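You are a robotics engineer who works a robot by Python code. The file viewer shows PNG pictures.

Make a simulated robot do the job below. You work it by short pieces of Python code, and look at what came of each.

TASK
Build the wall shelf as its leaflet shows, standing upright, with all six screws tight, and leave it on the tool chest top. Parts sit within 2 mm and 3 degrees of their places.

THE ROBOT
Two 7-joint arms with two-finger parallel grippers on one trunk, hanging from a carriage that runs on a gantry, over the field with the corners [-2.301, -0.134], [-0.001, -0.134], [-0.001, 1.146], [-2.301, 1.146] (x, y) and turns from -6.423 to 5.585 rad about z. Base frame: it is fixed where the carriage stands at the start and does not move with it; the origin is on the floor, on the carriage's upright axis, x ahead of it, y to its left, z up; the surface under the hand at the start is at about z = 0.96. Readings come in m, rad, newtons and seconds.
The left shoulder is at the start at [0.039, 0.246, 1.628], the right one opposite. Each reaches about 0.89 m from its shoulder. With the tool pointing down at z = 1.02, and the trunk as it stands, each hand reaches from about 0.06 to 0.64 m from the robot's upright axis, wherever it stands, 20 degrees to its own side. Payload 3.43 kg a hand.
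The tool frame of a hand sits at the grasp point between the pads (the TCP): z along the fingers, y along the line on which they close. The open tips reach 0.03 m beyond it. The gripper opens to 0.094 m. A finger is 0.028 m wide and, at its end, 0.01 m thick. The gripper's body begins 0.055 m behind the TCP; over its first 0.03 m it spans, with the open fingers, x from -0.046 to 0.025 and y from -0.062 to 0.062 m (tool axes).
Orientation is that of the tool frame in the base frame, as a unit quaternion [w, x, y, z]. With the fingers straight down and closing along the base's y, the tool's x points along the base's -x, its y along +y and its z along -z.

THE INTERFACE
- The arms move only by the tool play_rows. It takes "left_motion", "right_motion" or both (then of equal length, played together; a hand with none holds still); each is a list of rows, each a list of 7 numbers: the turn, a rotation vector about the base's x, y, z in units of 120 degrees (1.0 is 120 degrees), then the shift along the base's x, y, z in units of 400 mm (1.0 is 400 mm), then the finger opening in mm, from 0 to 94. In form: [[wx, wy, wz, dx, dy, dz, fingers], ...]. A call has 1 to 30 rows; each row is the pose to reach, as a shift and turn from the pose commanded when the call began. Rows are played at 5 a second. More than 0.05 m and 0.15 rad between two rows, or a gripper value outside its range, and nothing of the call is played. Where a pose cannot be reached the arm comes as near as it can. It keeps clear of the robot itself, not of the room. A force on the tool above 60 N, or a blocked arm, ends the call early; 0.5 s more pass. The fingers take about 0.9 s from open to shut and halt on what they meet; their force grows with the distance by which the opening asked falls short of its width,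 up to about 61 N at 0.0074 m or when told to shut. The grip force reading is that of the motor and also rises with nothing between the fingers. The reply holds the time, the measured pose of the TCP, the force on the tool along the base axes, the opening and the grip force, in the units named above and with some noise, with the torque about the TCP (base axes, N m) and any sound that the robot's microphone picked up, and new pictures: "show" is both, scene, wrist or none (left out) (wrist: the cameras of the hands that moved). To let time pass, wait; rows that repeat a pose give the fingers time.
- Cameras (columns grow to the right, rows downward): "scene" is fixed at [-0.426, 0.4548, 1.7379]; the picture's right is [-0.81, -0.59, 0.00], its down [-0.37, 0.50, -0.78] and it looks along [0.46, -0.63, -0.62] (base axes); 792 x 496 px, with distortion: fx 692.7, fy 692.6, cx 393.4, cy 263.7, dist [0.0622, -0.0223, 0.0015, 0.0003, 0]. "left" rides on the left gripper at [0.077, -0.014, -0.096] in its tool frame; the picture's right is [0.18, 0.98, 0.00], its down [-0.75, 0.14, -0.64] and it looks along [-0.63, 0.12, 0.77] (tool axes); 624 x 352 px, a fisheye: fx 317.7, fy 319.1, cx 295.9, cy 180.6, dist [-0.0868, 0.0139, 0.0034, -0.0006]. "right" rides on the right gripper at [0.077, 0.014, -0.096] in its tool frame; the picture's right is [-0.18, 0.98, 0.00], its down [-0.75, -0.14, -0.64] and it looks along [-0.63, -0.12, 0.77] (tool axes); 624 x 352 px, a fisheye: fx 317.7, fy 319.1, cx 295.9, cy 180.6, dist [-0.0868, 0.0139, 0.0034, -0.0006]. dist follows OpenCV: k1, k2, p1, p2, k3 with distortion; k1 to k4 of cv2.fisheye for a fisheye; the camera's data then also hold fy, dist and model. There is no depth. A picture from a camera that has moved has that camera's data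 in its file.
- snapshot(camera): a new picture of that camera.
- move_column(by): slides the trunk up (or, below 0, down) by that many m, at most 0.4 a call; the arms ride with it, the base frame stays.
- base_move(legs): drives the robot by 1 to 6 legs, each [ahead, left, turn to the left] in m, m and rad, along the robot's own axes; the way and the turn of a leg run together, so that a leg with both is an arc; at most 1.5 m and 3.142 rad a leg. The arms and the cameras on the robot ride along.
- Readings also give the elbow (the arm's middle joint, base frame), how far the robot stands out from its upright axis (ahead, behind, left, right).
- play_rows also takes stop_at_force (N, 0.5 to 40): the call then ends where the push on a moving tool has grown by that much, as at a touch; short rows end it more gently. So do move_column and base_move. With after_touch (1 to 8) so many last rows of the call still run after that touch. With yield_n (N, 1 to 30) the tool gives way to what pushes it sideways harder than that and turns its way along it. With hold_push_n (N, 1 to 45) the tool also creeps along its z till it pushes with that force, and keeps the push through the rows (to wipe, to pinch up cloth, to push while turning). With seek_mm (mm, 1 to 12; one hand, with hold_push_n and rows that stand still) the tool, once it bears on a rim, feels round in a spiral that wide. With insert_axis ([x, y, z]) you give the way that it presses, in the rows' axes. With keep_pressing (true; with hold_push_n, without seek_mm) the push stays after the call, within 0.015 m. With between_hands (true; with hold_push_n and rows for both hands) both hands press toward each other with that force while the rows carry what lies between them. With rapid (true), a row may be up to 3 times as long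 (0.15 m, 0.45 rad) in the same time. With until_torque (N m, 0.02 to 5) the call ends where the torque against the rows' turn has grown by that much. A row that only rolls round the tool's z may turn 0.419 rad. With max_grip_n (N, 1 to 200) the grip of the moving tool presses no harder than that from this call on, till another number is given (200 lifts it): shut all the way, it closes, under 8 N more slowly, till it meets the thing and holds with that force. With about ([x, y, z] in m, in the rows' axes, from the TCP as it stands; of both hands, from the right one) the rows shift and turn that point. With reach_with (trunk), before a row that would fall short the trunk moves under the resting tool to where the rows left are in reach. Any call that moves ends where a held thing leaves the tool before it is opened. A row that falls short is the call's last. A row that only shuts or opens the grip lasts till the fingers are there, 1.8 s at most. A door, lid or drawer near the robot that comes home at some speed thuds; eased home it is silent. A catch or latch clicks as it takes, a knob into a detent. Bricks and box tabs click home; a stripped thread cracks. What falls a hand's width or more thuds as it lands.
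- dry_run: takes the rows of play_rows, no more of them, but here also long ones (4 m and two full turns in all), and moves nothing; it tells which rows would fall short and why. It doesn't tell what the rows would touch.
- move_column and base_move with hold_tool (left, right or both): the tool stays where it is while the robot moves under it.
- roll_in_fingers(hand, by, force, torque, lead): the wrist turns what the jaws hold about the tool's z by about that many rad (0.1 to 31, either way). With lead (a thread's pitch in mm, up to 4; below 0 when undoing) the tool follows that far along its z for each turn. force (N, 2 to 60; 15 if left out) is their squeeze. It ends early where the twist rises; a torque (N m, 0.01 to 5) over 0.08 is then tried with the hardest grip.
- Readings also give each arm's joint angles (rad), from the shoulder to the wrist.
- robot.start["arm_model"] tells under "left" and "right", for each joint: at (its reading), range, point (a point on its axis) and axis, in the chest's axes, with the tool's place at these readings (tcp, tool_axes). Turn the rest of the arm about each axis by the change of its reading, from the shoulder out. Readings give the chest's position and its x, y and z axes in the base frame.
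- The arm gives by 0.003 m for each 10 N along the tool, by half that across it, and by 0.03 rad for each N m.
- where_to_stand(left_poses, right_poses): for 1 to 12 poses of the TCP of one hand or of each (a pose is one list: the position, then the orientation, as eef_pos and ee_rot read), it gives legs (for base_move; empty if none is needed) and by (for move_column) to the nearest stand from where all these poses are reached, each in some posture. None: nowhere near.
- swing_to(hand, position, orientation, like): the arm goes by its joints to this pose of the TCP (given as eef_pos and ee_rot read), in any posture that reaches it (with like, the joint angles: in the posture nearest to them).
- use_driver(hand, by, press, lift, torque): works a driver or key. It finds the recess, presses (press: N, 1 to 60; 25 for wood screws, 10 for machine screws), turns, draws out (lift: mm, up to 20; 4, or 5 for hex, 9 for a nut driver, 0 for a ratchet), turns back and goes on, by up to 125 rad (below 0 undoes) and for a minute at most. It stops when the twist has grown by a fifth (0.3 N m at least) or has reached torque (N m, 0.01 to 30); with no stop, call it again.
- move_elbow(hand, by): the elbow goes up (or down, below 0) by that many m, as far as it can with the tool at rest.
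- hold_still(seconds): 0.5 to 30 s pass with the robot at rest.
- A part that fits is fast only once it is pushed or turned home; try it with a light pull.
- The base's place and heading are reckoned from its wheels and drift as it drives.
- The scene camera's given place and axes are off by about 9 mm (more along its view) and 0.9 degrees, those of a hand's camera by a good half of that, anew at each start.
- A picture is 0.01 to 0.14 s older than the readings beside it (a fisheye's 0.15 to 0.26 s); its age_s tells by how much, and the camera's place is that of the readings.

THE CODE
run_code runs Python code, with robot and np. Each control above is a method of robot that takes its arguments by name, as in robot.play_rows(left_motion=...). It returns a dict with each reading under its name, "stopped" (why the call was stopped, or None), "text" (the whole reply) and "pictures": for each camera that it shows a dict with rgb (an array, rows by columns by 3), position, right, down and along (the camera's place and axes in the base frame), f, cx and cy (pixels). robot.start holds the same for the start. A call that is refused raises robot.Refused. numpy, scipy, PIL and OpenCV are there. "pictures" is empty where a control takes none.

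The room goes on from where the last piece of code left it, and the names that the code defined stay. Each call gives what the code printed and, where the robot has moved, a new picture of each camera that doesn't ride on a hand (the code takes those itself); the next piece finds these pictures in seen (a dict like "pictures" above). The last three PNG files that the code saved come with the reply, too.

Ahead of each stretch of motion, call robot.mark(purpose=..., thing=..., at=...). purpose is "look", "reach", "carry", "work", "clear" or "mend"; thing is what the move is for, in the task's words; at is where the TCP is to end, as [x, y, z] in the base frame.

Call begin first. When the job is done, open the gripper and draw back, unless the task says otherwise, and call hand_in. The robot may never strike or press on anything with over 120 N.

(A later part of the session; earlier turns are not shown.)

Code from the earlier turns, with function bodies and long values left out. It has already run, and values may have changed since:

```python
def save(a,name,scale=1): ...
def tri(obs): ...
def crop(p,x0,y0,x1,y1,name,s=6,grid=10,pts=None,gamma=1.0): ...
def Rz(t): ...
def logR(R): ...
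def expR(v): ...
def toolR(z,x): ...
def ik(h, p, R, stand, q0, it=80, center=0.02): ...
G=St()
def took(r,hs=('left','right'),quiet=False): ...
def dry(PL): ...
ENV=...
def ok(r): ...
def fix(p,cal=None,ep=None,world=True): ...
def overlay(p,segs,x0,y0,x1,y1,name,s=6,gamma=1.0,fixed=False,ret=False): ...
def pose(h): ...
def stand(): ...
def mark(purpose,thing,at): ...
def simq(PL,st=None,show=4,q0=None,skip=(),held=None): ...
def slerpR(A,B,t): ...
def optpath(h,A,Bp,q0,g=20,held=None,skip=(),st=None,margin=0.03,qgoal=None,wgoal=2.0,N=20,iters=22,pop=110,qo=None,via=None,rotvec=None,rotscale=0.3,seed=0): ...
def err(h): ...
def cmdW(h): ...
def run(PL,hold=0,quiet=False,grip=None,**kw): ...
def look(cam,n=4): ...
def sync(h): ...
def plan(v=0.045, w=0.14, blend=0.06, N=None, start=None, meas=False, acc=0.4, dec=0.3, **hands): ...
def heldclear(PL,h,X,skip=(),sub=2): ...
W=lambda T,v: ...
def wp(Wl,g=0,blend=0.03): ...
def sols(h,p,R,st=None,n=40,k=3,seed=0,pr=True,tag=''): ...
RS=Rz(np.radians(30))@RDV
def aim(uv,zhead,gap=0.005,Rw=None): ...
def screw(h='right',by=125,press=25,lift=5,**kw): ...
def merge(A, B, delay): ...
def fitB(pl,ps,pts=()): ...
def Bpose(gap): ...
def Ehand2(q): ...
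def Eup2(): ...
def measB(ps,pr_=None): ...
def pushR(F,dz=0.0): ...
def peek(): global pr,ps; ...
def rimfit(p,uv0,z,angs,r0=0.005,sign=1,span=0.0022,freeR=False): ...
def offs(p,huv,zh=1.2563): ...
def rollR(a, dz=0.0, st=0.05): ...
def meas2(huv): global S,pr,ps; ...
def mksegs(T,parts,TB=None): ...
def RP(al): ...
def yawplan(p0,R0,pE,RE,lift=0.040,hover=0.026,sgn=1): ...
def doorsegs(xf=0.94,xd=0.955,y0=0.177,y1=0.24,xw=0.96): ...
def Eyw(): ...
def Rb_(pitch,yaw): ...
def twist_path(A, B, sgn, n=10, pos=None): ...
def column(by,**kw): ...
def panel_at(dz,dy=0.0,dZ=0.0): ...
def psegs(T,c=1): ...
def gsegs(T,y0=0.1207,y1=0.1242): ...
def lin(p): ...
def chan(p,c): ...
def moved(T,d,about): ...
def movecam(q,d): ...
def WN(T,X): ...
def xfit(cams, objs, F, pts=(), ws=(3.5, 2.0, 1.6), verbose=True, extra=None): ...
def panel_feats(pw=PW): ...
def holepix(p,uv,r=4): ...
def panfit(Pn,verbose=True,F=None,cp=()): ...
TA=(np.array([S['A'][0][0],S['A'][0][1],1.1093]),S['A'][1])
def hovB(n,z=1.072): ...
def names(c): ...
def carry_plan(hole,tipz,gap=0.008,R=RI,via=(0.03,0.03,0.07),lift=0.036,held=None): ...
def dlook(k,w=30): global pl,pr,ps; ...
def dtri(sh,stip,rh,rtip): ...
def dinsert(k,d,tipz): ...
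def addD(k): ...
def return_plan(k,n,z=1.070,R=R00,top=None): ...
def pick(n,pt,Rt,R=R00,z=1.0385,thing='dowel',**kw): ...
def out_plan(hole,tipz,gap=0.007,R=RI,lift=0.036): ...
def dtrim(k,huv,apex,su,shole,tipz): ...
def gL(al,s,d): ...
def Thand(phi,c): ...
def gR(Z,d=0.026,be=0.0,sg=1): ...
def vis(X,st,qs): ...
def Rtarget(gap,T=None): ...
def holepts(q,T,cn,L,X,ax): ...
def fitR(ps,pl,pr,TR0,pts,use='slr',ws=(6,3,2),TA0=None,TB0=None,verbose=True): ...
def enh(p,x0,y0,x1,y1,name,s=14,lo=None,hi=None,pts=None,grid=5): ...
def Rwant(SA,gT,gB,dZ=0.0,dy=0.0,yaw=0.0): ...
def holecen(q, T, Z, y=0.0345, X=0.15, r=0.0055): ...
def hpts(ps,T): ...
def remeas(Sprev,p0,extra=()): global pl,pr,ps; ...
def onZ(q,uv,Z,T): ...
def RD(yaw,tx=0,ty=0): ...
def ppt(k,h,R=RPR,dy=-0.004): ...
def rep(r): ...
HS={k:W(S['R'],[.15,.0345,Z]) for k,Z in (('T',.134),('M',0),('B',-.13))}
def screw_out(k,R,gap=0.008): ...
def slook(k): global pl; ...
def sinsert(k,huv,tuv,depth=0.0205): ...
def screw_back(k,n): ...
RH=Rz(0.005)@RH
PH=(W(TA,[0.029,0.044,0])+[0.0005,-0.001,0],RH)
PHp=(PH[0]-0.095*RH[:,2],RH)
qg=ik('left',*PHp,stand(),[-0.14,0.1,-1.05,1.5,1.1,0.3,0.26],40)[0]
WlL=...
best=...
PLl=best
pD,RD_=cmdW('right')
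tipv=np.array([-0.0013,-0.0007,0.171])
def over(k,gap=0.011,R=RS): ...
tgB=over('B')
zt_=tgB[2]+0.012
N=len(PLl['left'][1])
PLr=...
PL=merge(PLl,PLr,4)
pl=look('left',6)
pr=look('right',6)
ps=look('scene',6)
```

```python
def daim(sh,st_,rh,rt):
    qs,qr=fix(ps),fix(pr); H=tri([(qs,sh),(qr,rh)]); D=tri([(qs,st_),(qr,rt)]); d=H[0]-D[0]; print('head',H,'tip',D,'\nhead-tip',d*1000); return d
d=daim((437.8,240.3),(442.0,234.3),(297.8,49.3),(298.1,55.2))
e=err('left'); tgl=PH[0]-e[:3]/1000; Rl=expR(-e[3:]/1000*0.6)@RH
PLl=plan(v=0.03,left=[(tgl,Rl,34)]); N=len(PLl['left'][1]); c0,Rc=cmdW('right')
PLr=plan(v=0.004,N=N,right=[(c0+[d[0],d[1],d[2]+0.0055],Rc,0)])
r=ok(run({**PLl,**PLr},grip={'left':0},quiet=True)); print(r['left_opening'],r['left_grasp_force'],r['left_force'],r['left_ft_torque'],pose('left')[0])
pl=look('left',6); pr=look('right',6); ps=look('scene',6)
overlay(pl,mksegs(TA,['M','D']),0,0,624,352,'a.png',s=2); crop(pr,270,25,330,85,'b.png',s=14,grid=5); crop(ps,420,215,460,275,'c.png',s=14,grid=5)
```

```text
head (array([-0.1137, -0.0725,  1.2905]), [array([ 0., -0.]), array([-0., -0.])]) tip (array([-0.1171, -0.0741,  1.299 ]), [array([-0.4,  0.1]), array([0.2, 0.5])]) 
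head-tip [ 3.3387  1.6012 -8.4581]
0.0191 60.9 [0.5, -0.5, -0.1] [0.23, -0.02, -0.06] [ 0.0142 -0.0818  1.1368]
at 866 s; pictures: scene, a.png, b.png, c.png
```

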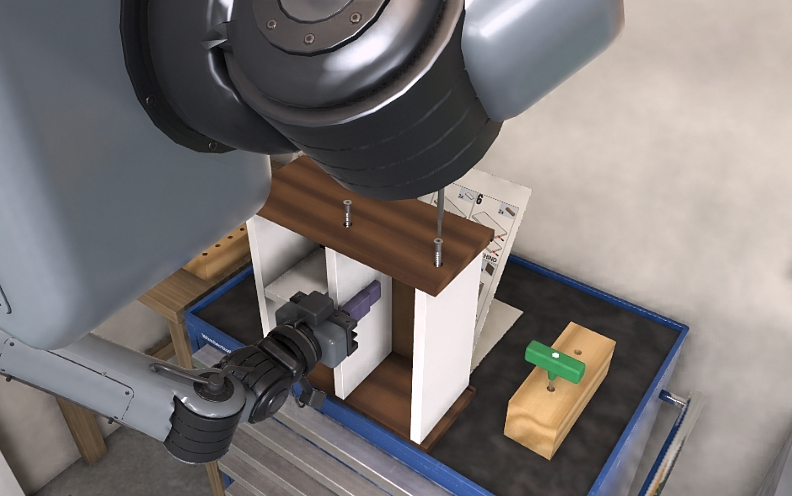

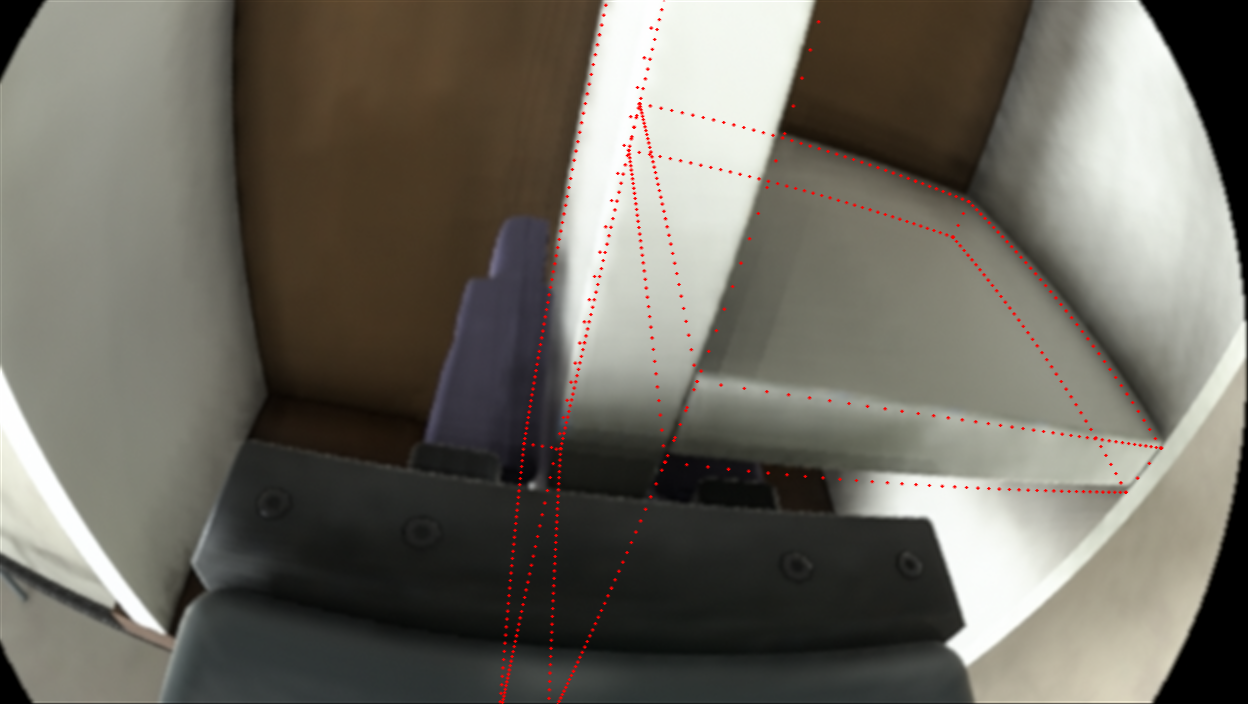

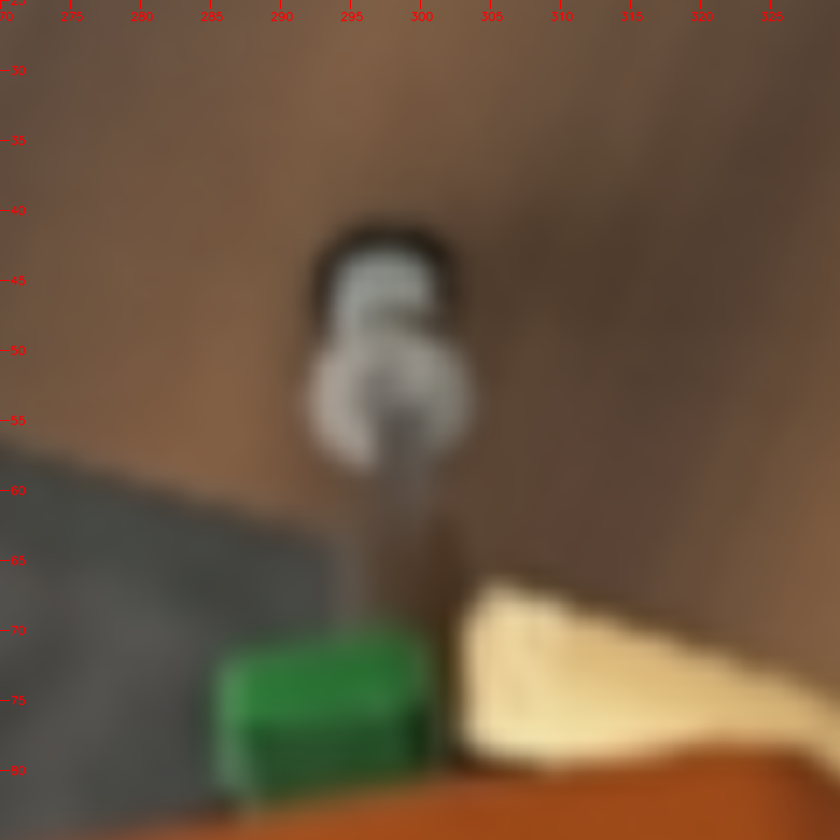

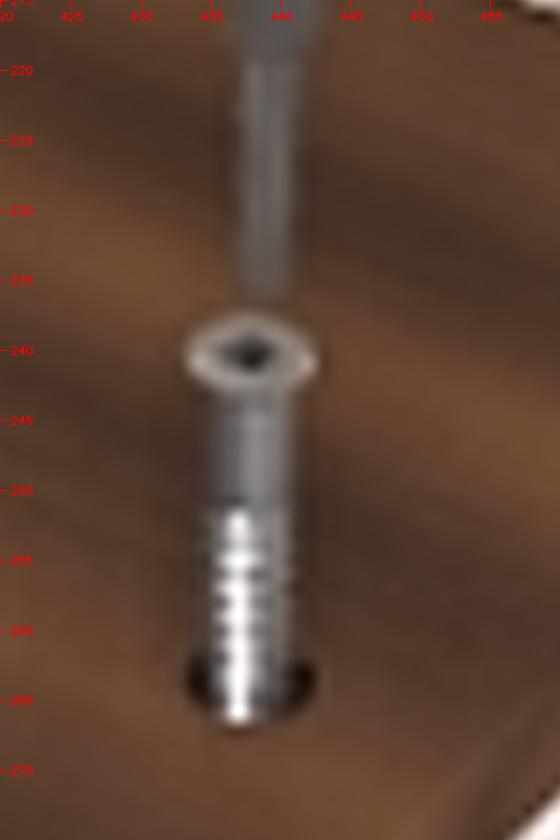

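```python
mark('work','screw',HS['B']+[0,0,0.171]); r=screw()
print('TCP above surface',pose('right')[0]-HS['B'],'tilt',pose('right')[1][:2,2])
pr=look('right',6); ps=look('scene',6); pl=look('left',6); crop(pr,270,25,330,85,'b.png',s=14,grid=5); crop(ps,415,235,465,300,'c.png',s=14,grid=5)
```

```text
t 902.4 stopped: the twist has grown
  > heard: click
  > stops so far: 1
  > turned: 0.0
  left p [0.0158, -0.0827, 1.1377] F [5.1, -0.2, 1.8] T [1.06, -0.06, -0.54] open 0.0191 gf 61.0 q [-0.215, 0.061, -1.068, 1.354, 1.084, 0.332, 0.246] el [0.2304, 0.2978, 1.2931]
  right p [-0.1177, -0.0721, 1.4295] F [0.6, -0.1, -3.7] T [-0.1, -0.14, 0.01] open 0.0461 gf 60.6 q [2.162, 0.6, -1.953, 2.374, -1.169, 0.305, -1.911] el [-0.4028, -0.0494, 1.7819]
lick
stops so far: 1
turned: 0.0
stopped: the twist has grown
TCP above surface [-0.002   0.002   0.1709] tilt [0.0319 0.0012]
at 903 s; pictures: scene, b.png, c.png
```

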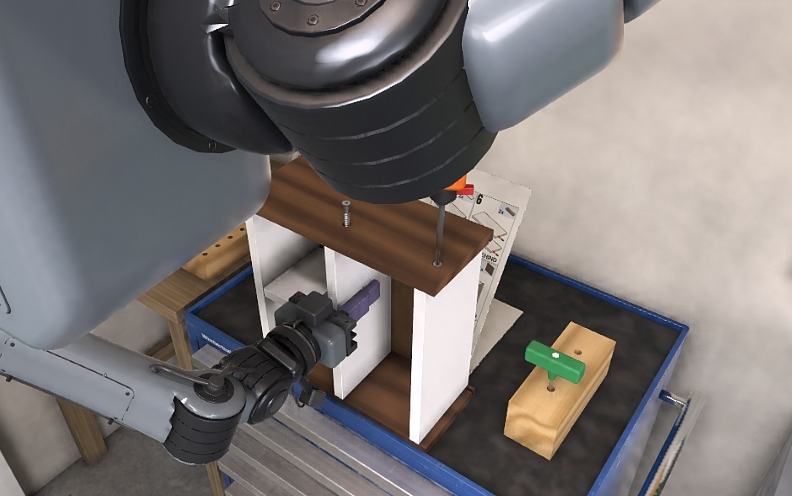

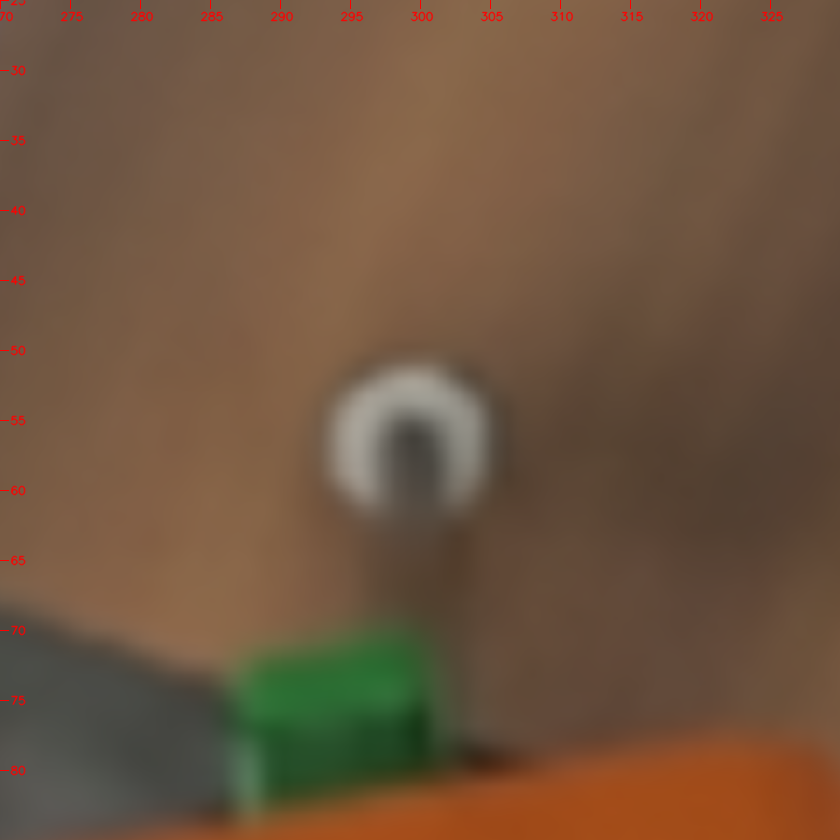

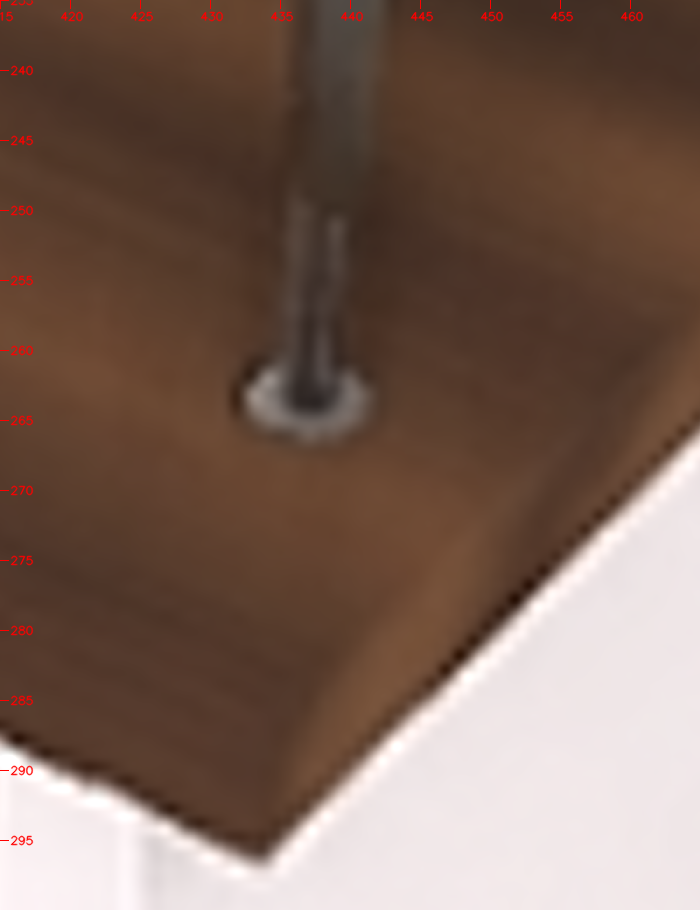

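```python
ENV.pop('s_B',None)
def dnext(k,off):
    p0,R0=cmdW('right'); tg=HS[k]+[off[0],off[1],0.032+0.171+0.010]; up=p0-0.012*R0[:,2]
    PL=plan(v=0.04,right=[(up,R0,0,0.004,0.015),(np.array([p0[0]+0.04,p0[1],tg[2]+0.006]),RS,0,0.03),(tg+[-0.012,0,0.006],RS,0,0.01),(tg,RS,0)]); heldclear(PL,'right',G.held['right'][:2]); return PL,tg
PL,tg=dnext('M',(0.0042,0.0007)); mark('carry','driver',tg); r=ok(run(PL,hold=2,quiet=True)); print(err('right'),r['left_force'])
pr=look('right',6); ps=look('scene',6); crop(pr,270,25,330,85,'b.png',s=14,grid=5); crop(ps,325,180,370,235,'c.png',s=14,grid=5)
```

```text
0:w_R 3 1:w_R 15 2:w_R 31 3:w_R 43 4:s_M 21 5:s_M 10 6:s_M 7
[ 1.8 -0.2  1.7  7.6  9.1  1.6] [3.2, 2.3, 0.1]
at 906 s; pictures: scene, b.png, c.png
```

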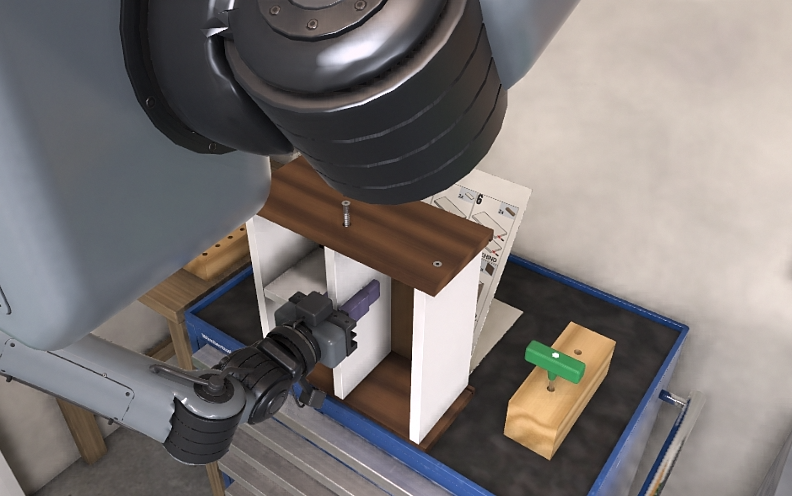

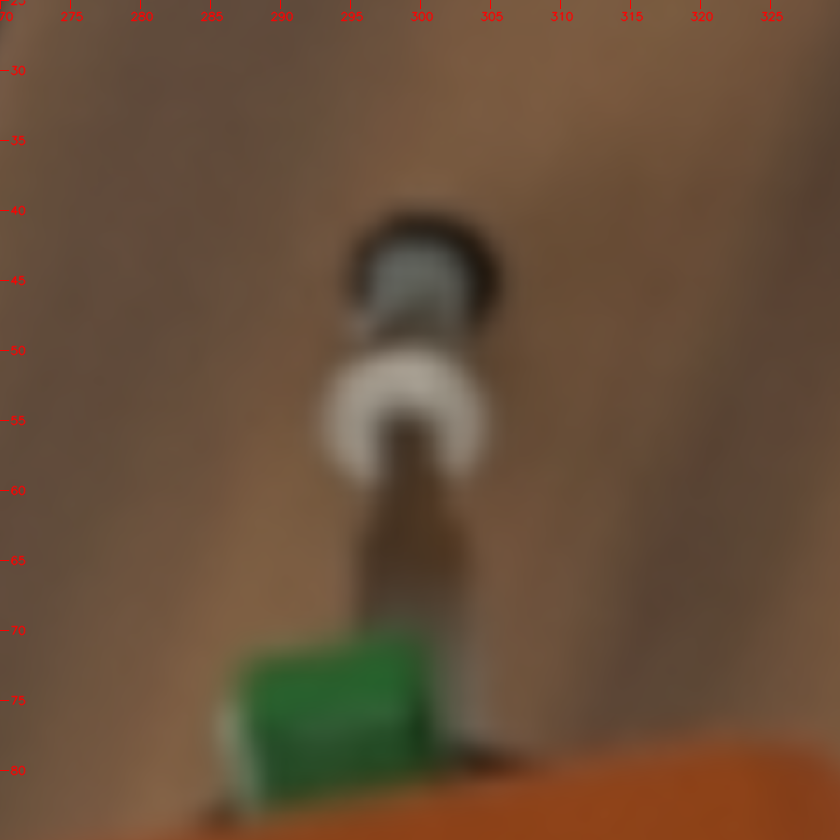

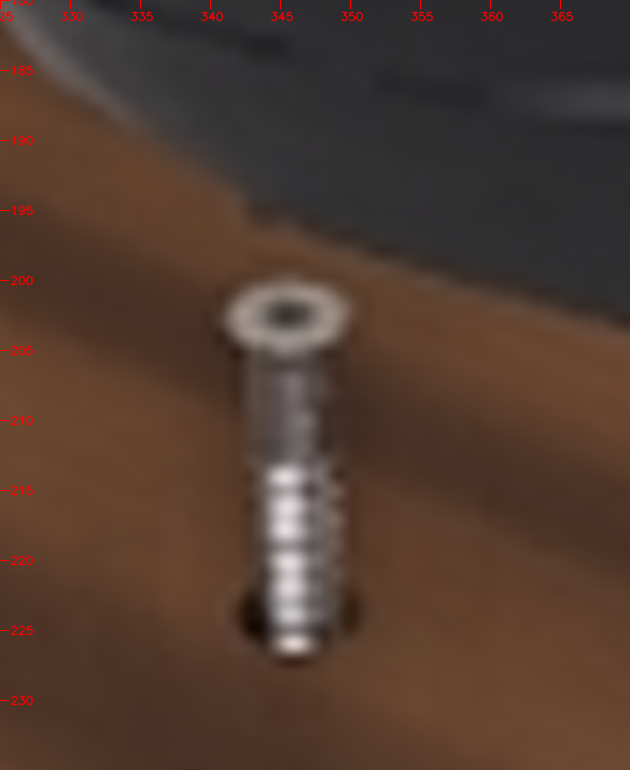

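```python
r=aim((298.8,55.2),1.2925,gap=0.006); print(pose('right')[0]-HS['M'],pose('right')[1][:2,2])
pr=look('right',6); ps=look('scene',6); crop(pr,270,25,330,85,'b.png',s=14,grid=5); crop(ps,325,180,370,235,'c.png',s=14,grid=5)
```

```text
head [-0.0049 -0.0009  0.181 ] move [-3.1708 -0.9101 -4.0188] turn [-7.5999 -9.1093  0.    ]
[0.001  0.0019 0.2096] [ 0.001  -0.0057]
at 907 s; pictures: scene, b.png, c.png
```

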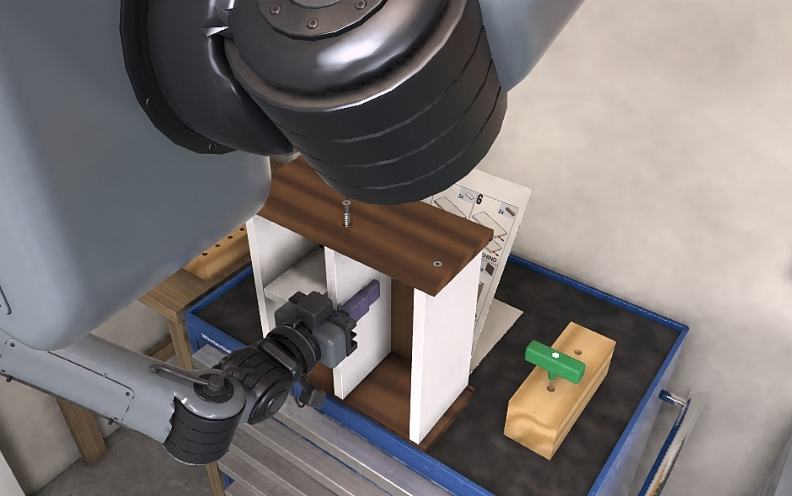

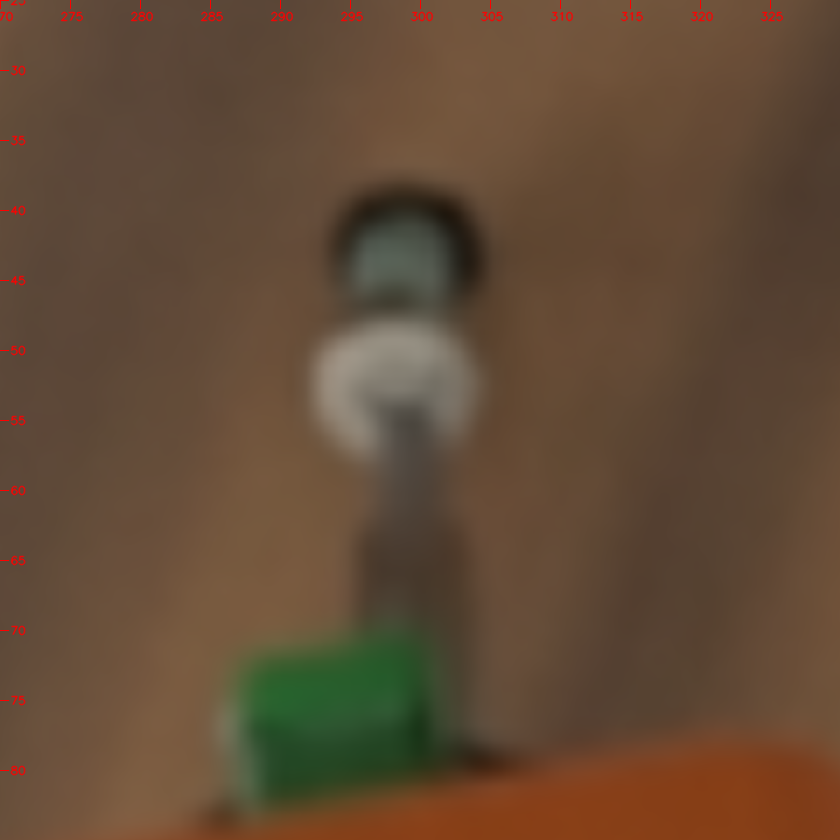

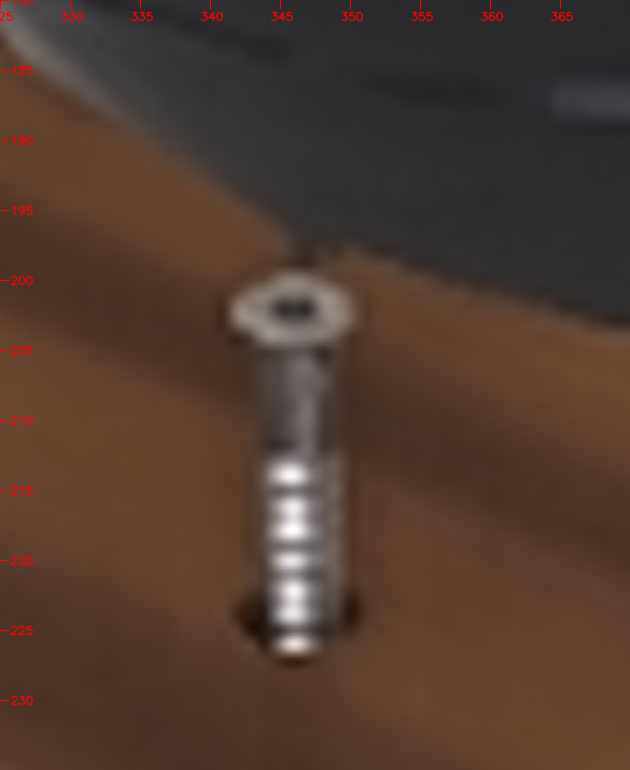

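```python
mark('work','screw',HS['M']+[0,0,0.171]); r=screw()
print('TCP above surface',pose('right')[0]-HS['M'],'tilt',pose('right')[1][:2,2])
pr=look('right',6); ps=look('scene',6); crop(pr,270,25,330,85,'b.png',s=14,grid=5); crop(ps,325,190,370,245,'c.png',s=14,grid=5)
```

```text
Traceback (most recent call last):
  File "code511", line 1, in <module>
    mark('work','screw',HS['M']+[0,0,0.171]); r=screw()
                                                ~~~~~^^
  File "code257", line 2, in screw
    r=took(robot.use_driver(hand=h,by=by,press=press,lift=lift,**kw)); sync(h); print(r['text'][r['text'].find('chest axes'):][100:]); return r
           ~~~~~~~~~~~~~~~~^^^^^^^^^^^^^^^^^^^^^^^^^^^^^^^^^^^^^^^^^
Refused: the controller broke the call off; the robot may have moved
at 958 s; pictures: scene
```

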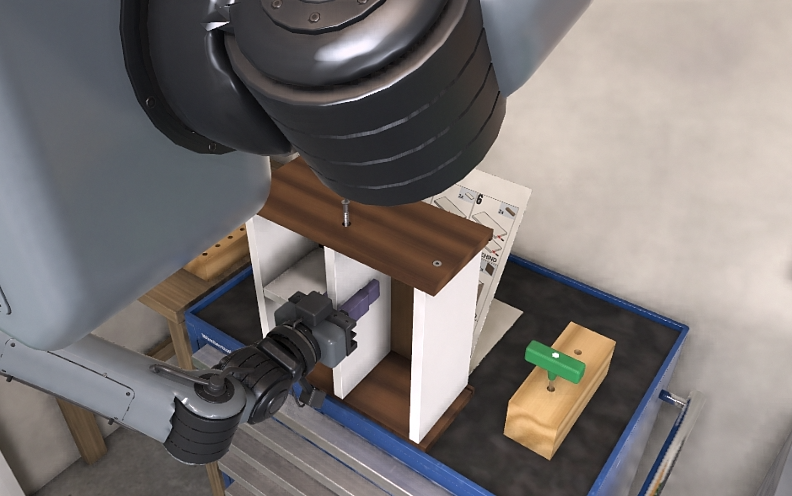

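```python
r=took(robot.hold_still(seconds=0.5)); print(r['text']); sync('right')
print('TCP above surface',pose('right')[0]-HS['M'],'tilt',pose('right')[1][:2,2],logR(pose('right')[1]@RS.T))
pr=look('right',6); ps=look('scene',6); pl=look('left',6); crop(pr,270,25,330,85,'b.png',s=14,grid=5); crop(ps,325,180,370,235,'c.png',s=14,grid=5); save(pr['rgb'],'a.png',1.5)
```

```text
t 961.1 stopped: None
  > left_mean force: [3.38, 0.61, 1.2]
  > right_mean force: [0.21, 0.74, -2.94]
  > stops so far: 1
  left p [0.0171, -0.0838, 1.1382] F [2.0, 3.8, -0.3] T [-0.19, 0.11, 0.1] open 0.0191 gf 61.3 q [-0.213, 0.059, -1.066, 1.351, 1.086, 0.34, 0.25] el [0.2333, 0.2976, 1.2901]
  right p [0.0138, -0.0763, 1.4611] F [-0.3, 0.9, -3.0] T [0.07, -0.09, -0.03] open 0.0461 gf 60.9 q [2.136, 0.22, -1.796, 2.079, -1.178, 0.443, -1.724] el [-0.2774, -0.0779, 1.7998]
time_s: 961.1
left_eef_pos: [0.0171, -0.0838, 1.1382]
left_ee_rot: [0.507, 0.493, 0.498, -0.502]
left_force: [2.0, 3.8, -0.3]
left_mean force: [3.38, 0.61, 1.2]
left_ft_torque: [-0.19, 0.11, 0.1]
left_opening: 0.0191
left_grasp_force: 61.3
left_joint angles: [-0.213, 0.059, -1.066, 1.351, 1.086, 0.34, 0.25]
left_elbow: [0.2333, 0.2976, 1.2901]
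right_eef_pos: [0.0138, -0.0763, 1.4611]
right_ee_rot: [-0.005, 0.965, 0.262, 0.014]
right_force: [-0.3, 0.9, -3.0]
right_mean force: [0.21, 0.74, -2.94]
right_ft_torque: [0.07, -0.09, -0.03]
right_opening: 0.0461
right_grasp_force: 60.9
right_joint angles: [2.136, 0.22, -1.796, 2.079, -1.178, 0.443, -1.724]
right_elbow: [-0.2774, -0.0779, 1.7998]
trunk travel left (down, up): [-0.779, 0.002]
robot x, y, heading: [-0.0089, 0.2642, -1.517]
stands out: [0.401, 0.094, 0.319, 0.361]
chest position: [-0.0068, 0.2668, 1.6262]
chest axes: [[0.0582, -0.9983, -0.0003], [0.9983, 0.0582, 0.0004], [-0.0004, -0.0003, 1.0]]
stops so far: 1
TCP above surface [-0.0013 -0.0033  0.2036] tilt [0.0248 0.0189] [ 0.0189 -0.0248  0.0018]
at 961 s; pictures: scene, b.png, c.png, a.png
```

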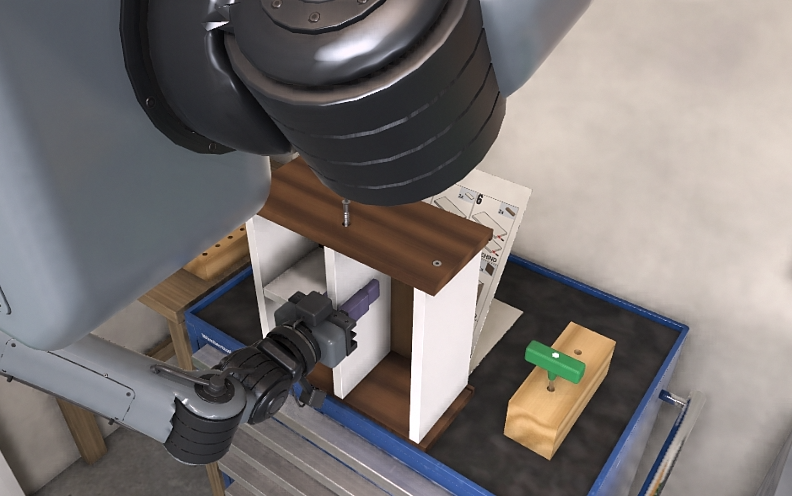

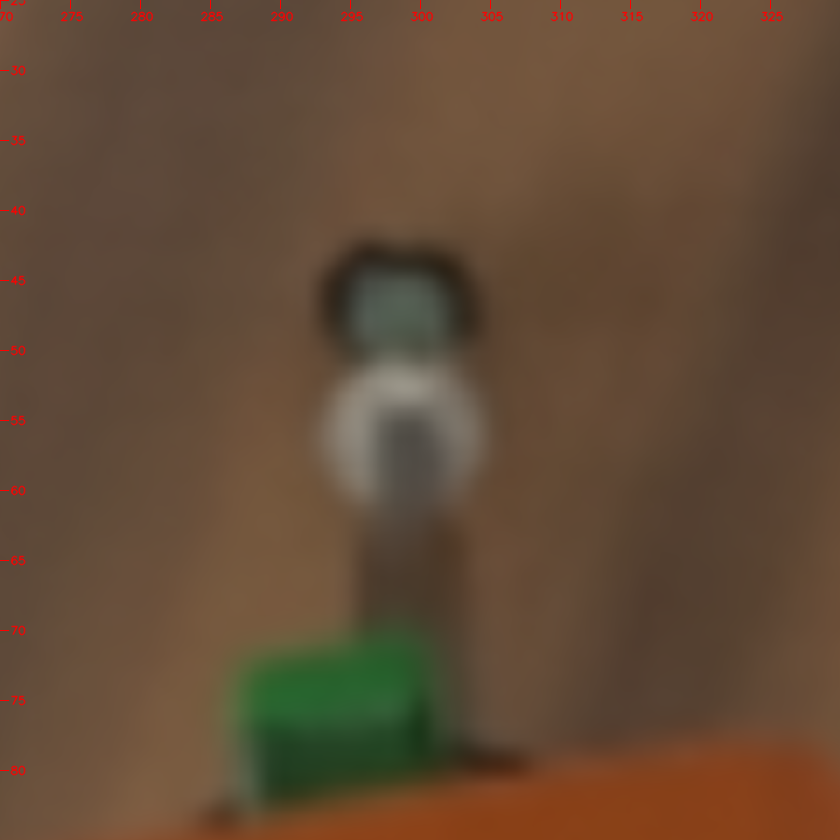

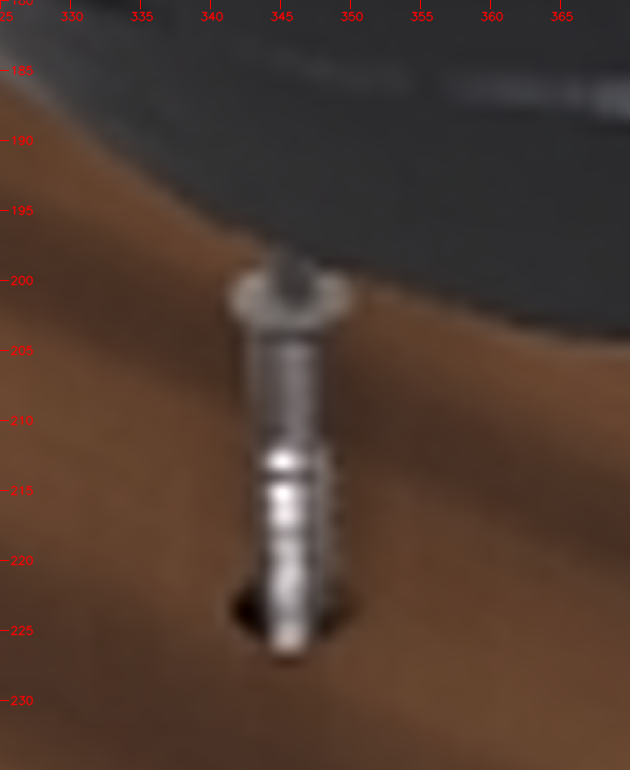

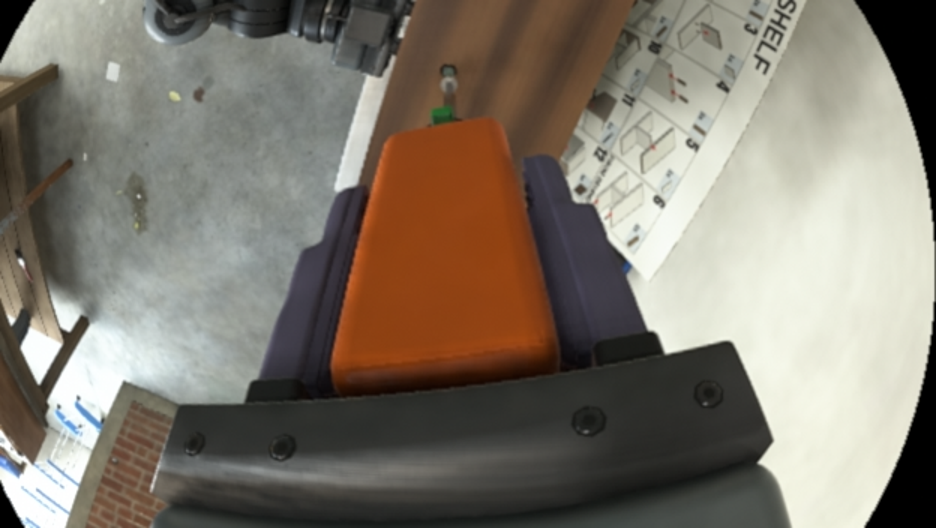

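```python
pr=look('right',16); ps=look('scene',16); qs,qr=fix(ps),fix(pr)
Hd=tri([(qs,(345.7,201.2)),(qr,(298.7,56.2))]); Ho=tri([(qs,(346.0,223.6)),(qr,(298.3,47.0))]); print(Hd,Ho,(Hd[0]-Ho[0])*1000)
enh(pr,283,35,313,70,'b.png',s=24,lo=10,hi=150); enh(ps,333,193,360,232,'c.png',s=24,lo=10,hi=150)
print(HS['M'],W(pose('right'),tipv))
overlay(ps,mksegs(TA,['M','R','B']),300,170,510,330,'a.png',s=5)
```

```text
(array([ 0.0153, -0.0726,  1.2909]), [array([ 0.2, -0.1]), array([-0.2, -0.3])]) (array([ 0.0159, -0.072 ,  1.2587]), [array([ 0.2, -0.1]), array([-0.1, -0.2])]) [-0.5246 -0.6694 32.1432]
[ 0.015  -0.0719  1.2588] [ 0.0165 -0.072   1.2915]
at 961 s; pictures: b.png, c.png, a.png
```

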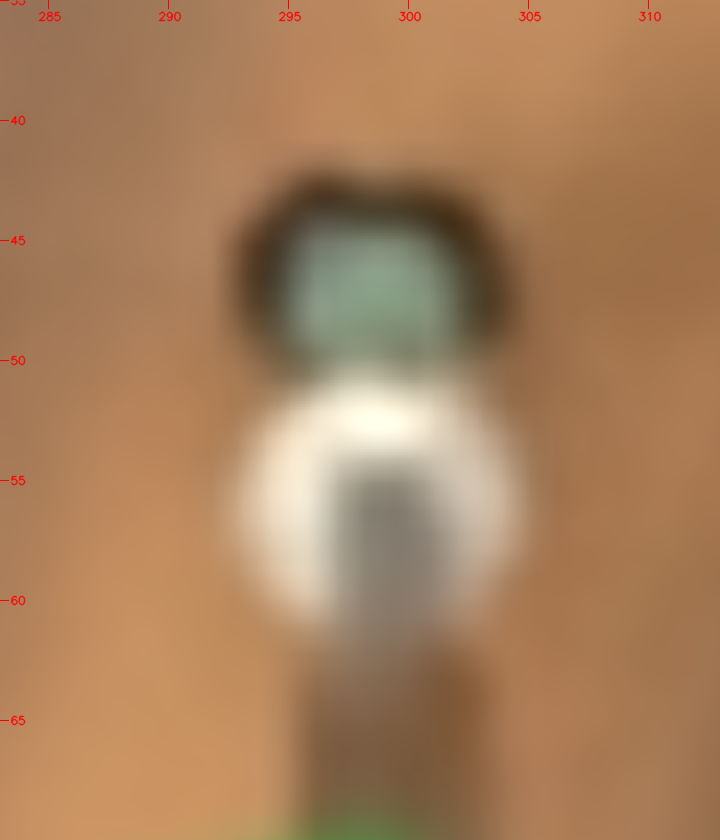

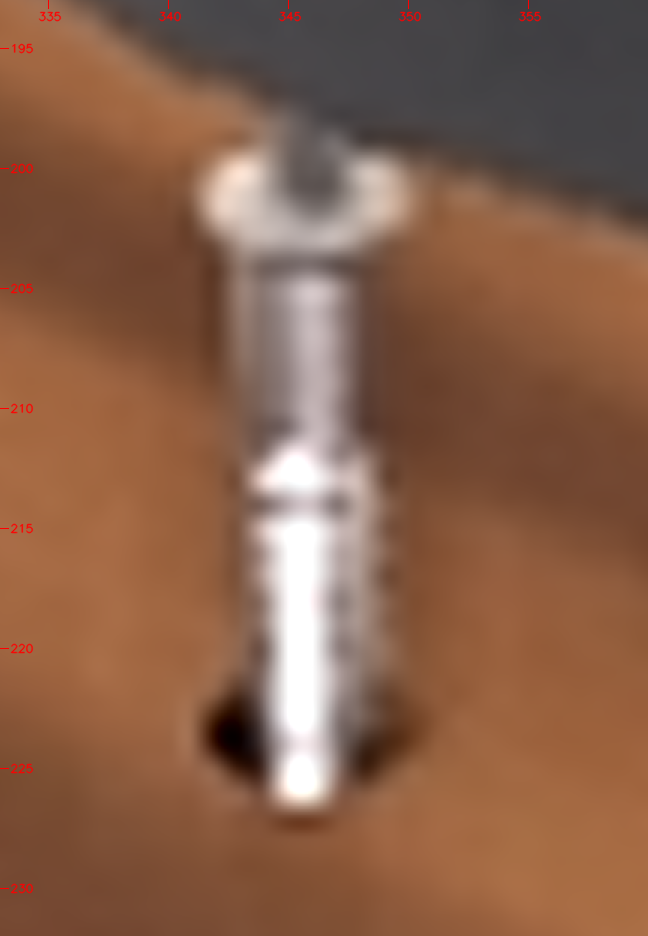

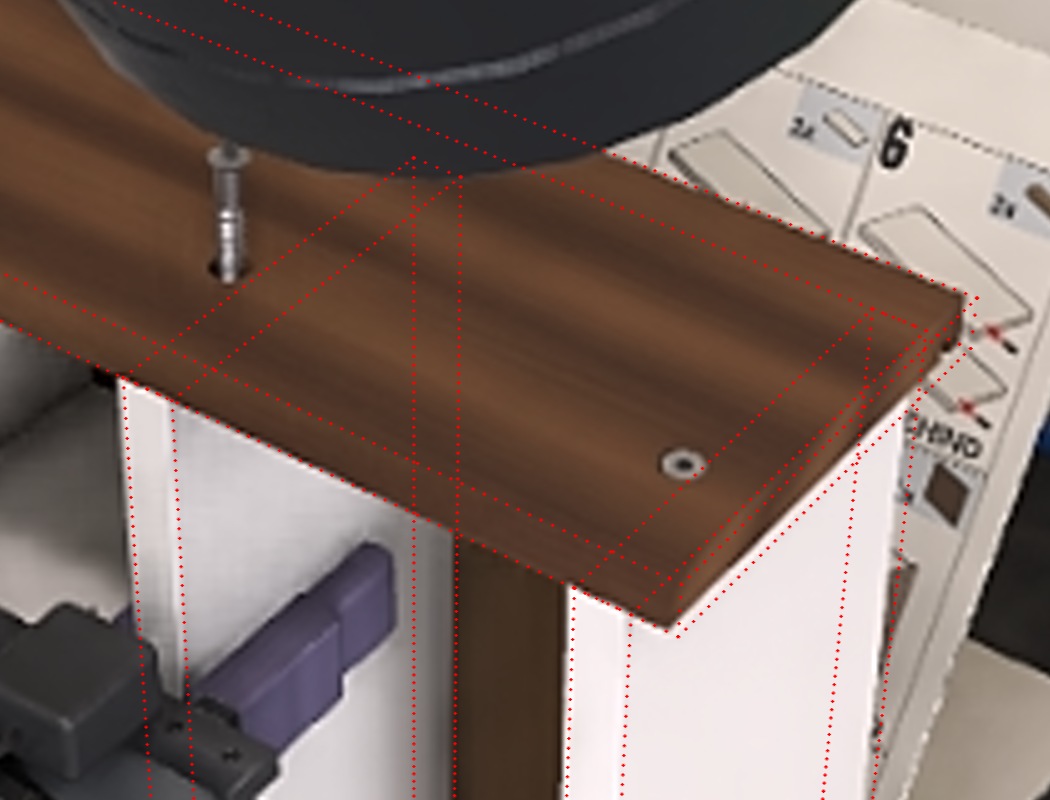

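```python
p_,R_=pose('right'); print('now',p_-HS['M'],R_[:2,2],err('right'))
w=logR(RS@R_.T); w[2]=0; tipw=np.array([-0.0017,-0.0002,0.171]); c0,Rc=cmdW('right')
R1=expR(w)@Rc; p1=c0+(Rc-R1)@tipw+[0.0005,0.0006,0]
mark('mend','screw',p1+[0,0,0.006])
r=ok(run(plan(v=0.004,w=0.015,blend=0.001,right=[(p1+[0,0,0.0005],R1,0),(p1+[0,0,0.0065],R1,0)]),hold=3,quiet=True))
print(r['right_mean force'],r['right_ft_torque'],r['left_force'],pose('right')[0]-HS['M'],pose('right')[1][:2,2])
pr=look('right',10); ps=look('scene',10); enh(pr,283,35,313,70,'b.png',s=22,lo=10,hi=150); enh(ps,333,190,360,232,'c.png',s=22,lo=10,hi=150)
```

```text
now [-0.0013 -0.0033  0.2036] [0.0248 0.0189] [0. 0. 0. 0. 0. 0.]
[-0.05, -0.17, -3.13] [0.02, 0.0, -0.01] [3.1, 1.6, -0.6] [ 0.0049 -0.      0.2101] [-0.0015 -0.0009]
at 963 s; pictures: scene, b.png, c.png
```

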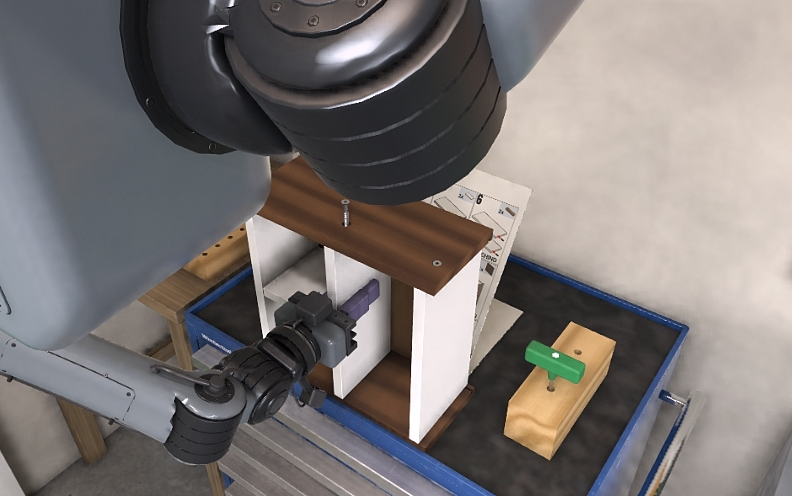

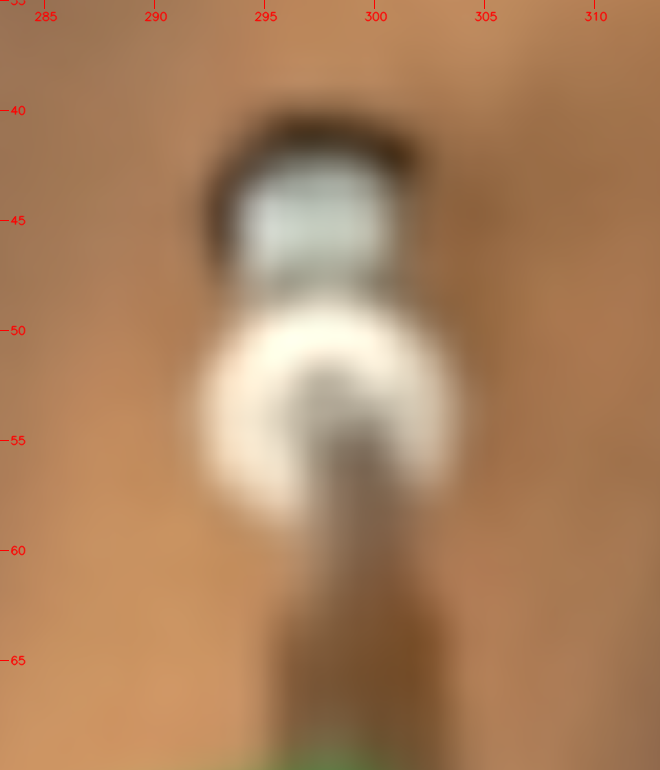

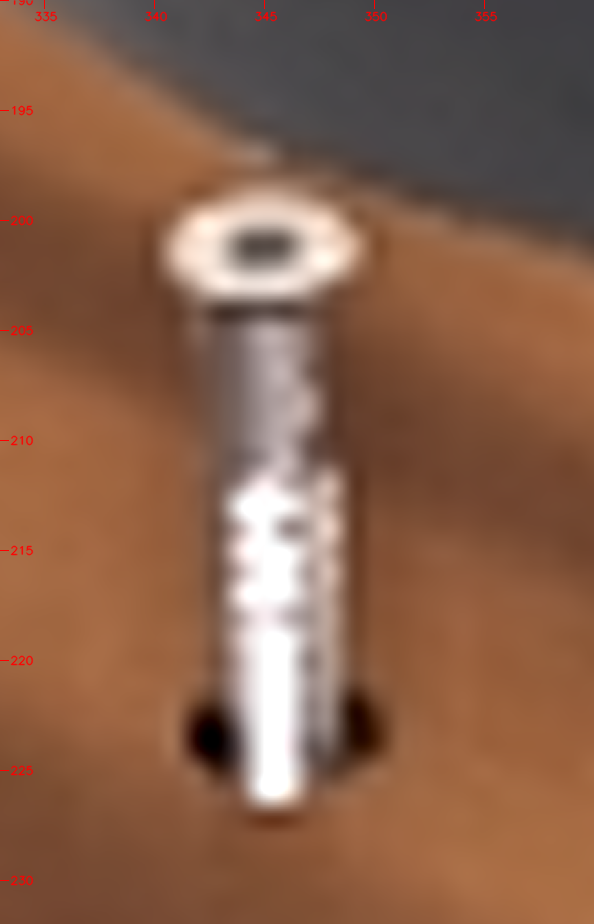

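```python
import time
mark('work','screw',HS['M']+[0,0,0.171]); t0=time.time()
try: r=screw()
except robot.Refused as e:
    print('refused',e); r=took(robot.hold_still(seconds=0.5)); sync('right')
print('wall',time.time()-t0,'TCP above surface',pose('right')[0]-HS['M'],'tilt',pose('right')[1][:2,2])
pr=look('right',6); ps=look('scene',6); crop(pr,270,25,330,85,'b.png',s=12,grid=5); crop(ps,325,190,370,245,'c.png',s=14,grid=5)
```

```text
t 1000.0 stopped: the twist has grown
  > heard: click
  > stops so far: 1
  > turned: 0.0
  left p [0.0176, -0.0835, 1.1382] F [4.6, 0.7, 2.2] T [1.21, -0.08, -0.22] open 0.0191 gf 60.8 q [-0.215, 0.063, -1.068, 1.354, 1.084, 0.337, 0.248] el [0.2326, 0.2953, 1.2879]
  right p [0.0152, -0.0705, 1.4295] F [0.2, 0.2, -3.4] T [0.02, 0.08, -0.02] open 0.0461 gf 61.2 q [2.072, 0.199, -1.82, 2.112, -1.166, 0.328, -1.747] el [-0.2711, -0.0906, 1.7805]
lick
stops so far: 1
turned: 0.0
stopped: the twist has grown
wall 327.24621510505676 TCP above surface [0.0003 0.0021 0.1709] tilt [ 0.0291 -0.0058]
at 1000 s; pictures: scene, b.png, c.png
```

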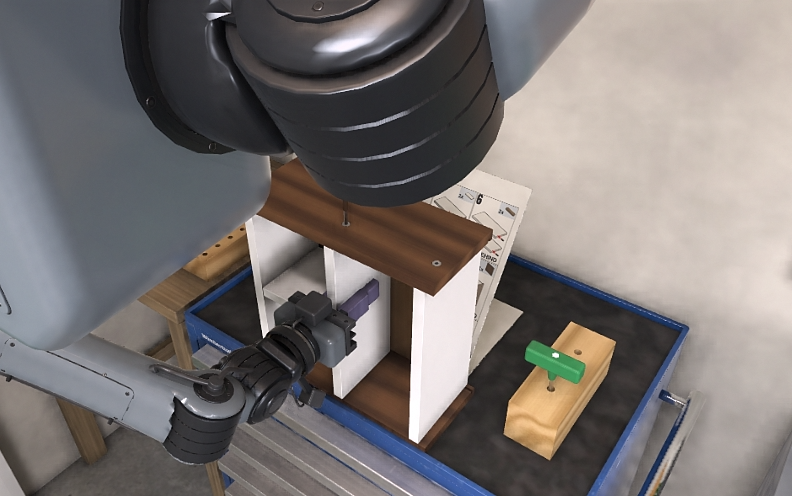

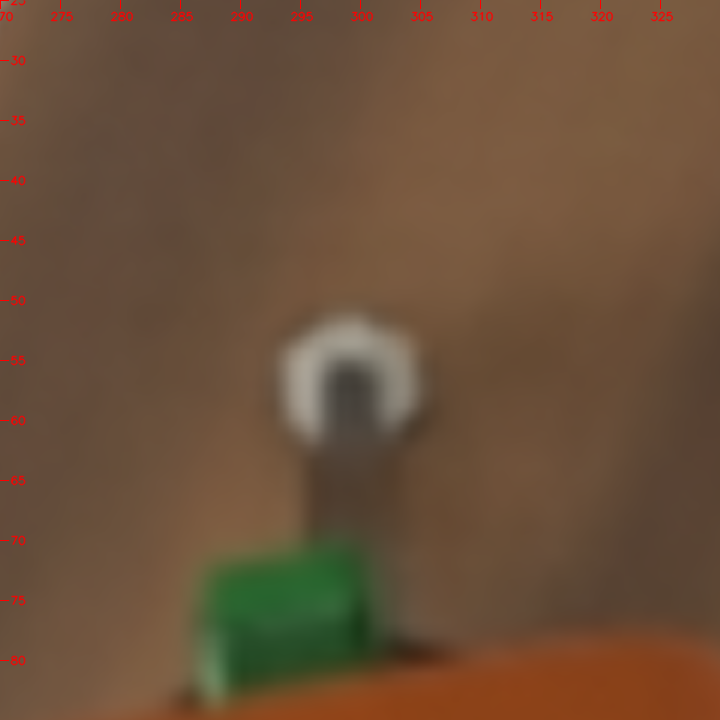

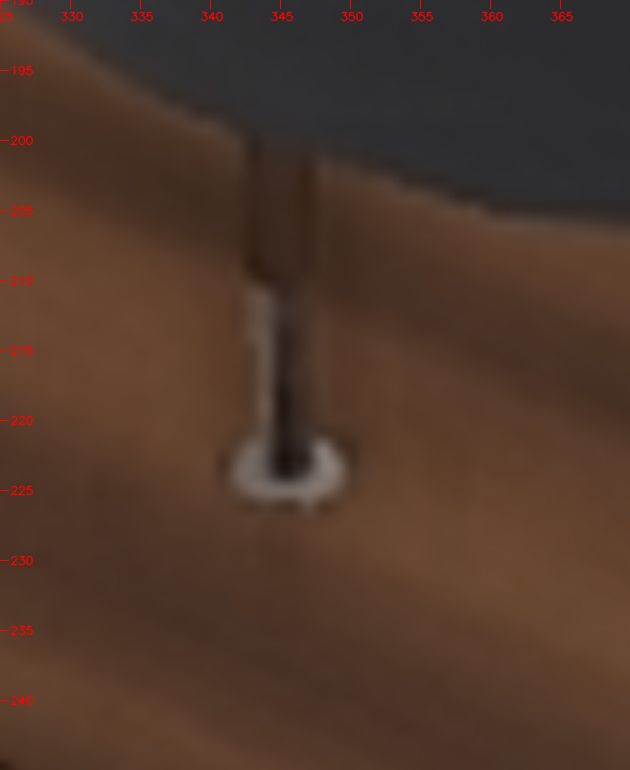

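```python
ENV.pop('s_M',None)
PL,tg=dnext('T',(0.004,0.0)); r=dry(PL); mark('carry','driver',tg); r=ok(run(PL,hold=3,quiet=True)); print(err('right'),r['left_force'],r['right_joint angles'],pose('right')[0]-HS['T'],pose('right')[1][:2,2])
pr=look('right',10); ps=look('scene',6); enh(pr,283,33,313,68,'b.png',s=22,lo=10,hi=150); crop(ps,240,150,370,245,'c.png',s=7,grid=10)
```

```text
0:w_R 3 1:w_R 15 2:w_R 31 3:w_R 43 4:s_T 21 5:s_T 10 6:s_T 7
7 rows; dry: every row is in reach
[-0.5  0.2 -0.7  6.9  2.1  2.1] [4.3, 0.6, 0.3] [2.135, -0.199, -1.752, 1.635, -1.229, 0.538, -1.738] [0.0035 0.0002 0.2123] [-0.0021  0.0068]
at 1006 s; pictures: scene, b.png, c.png
```

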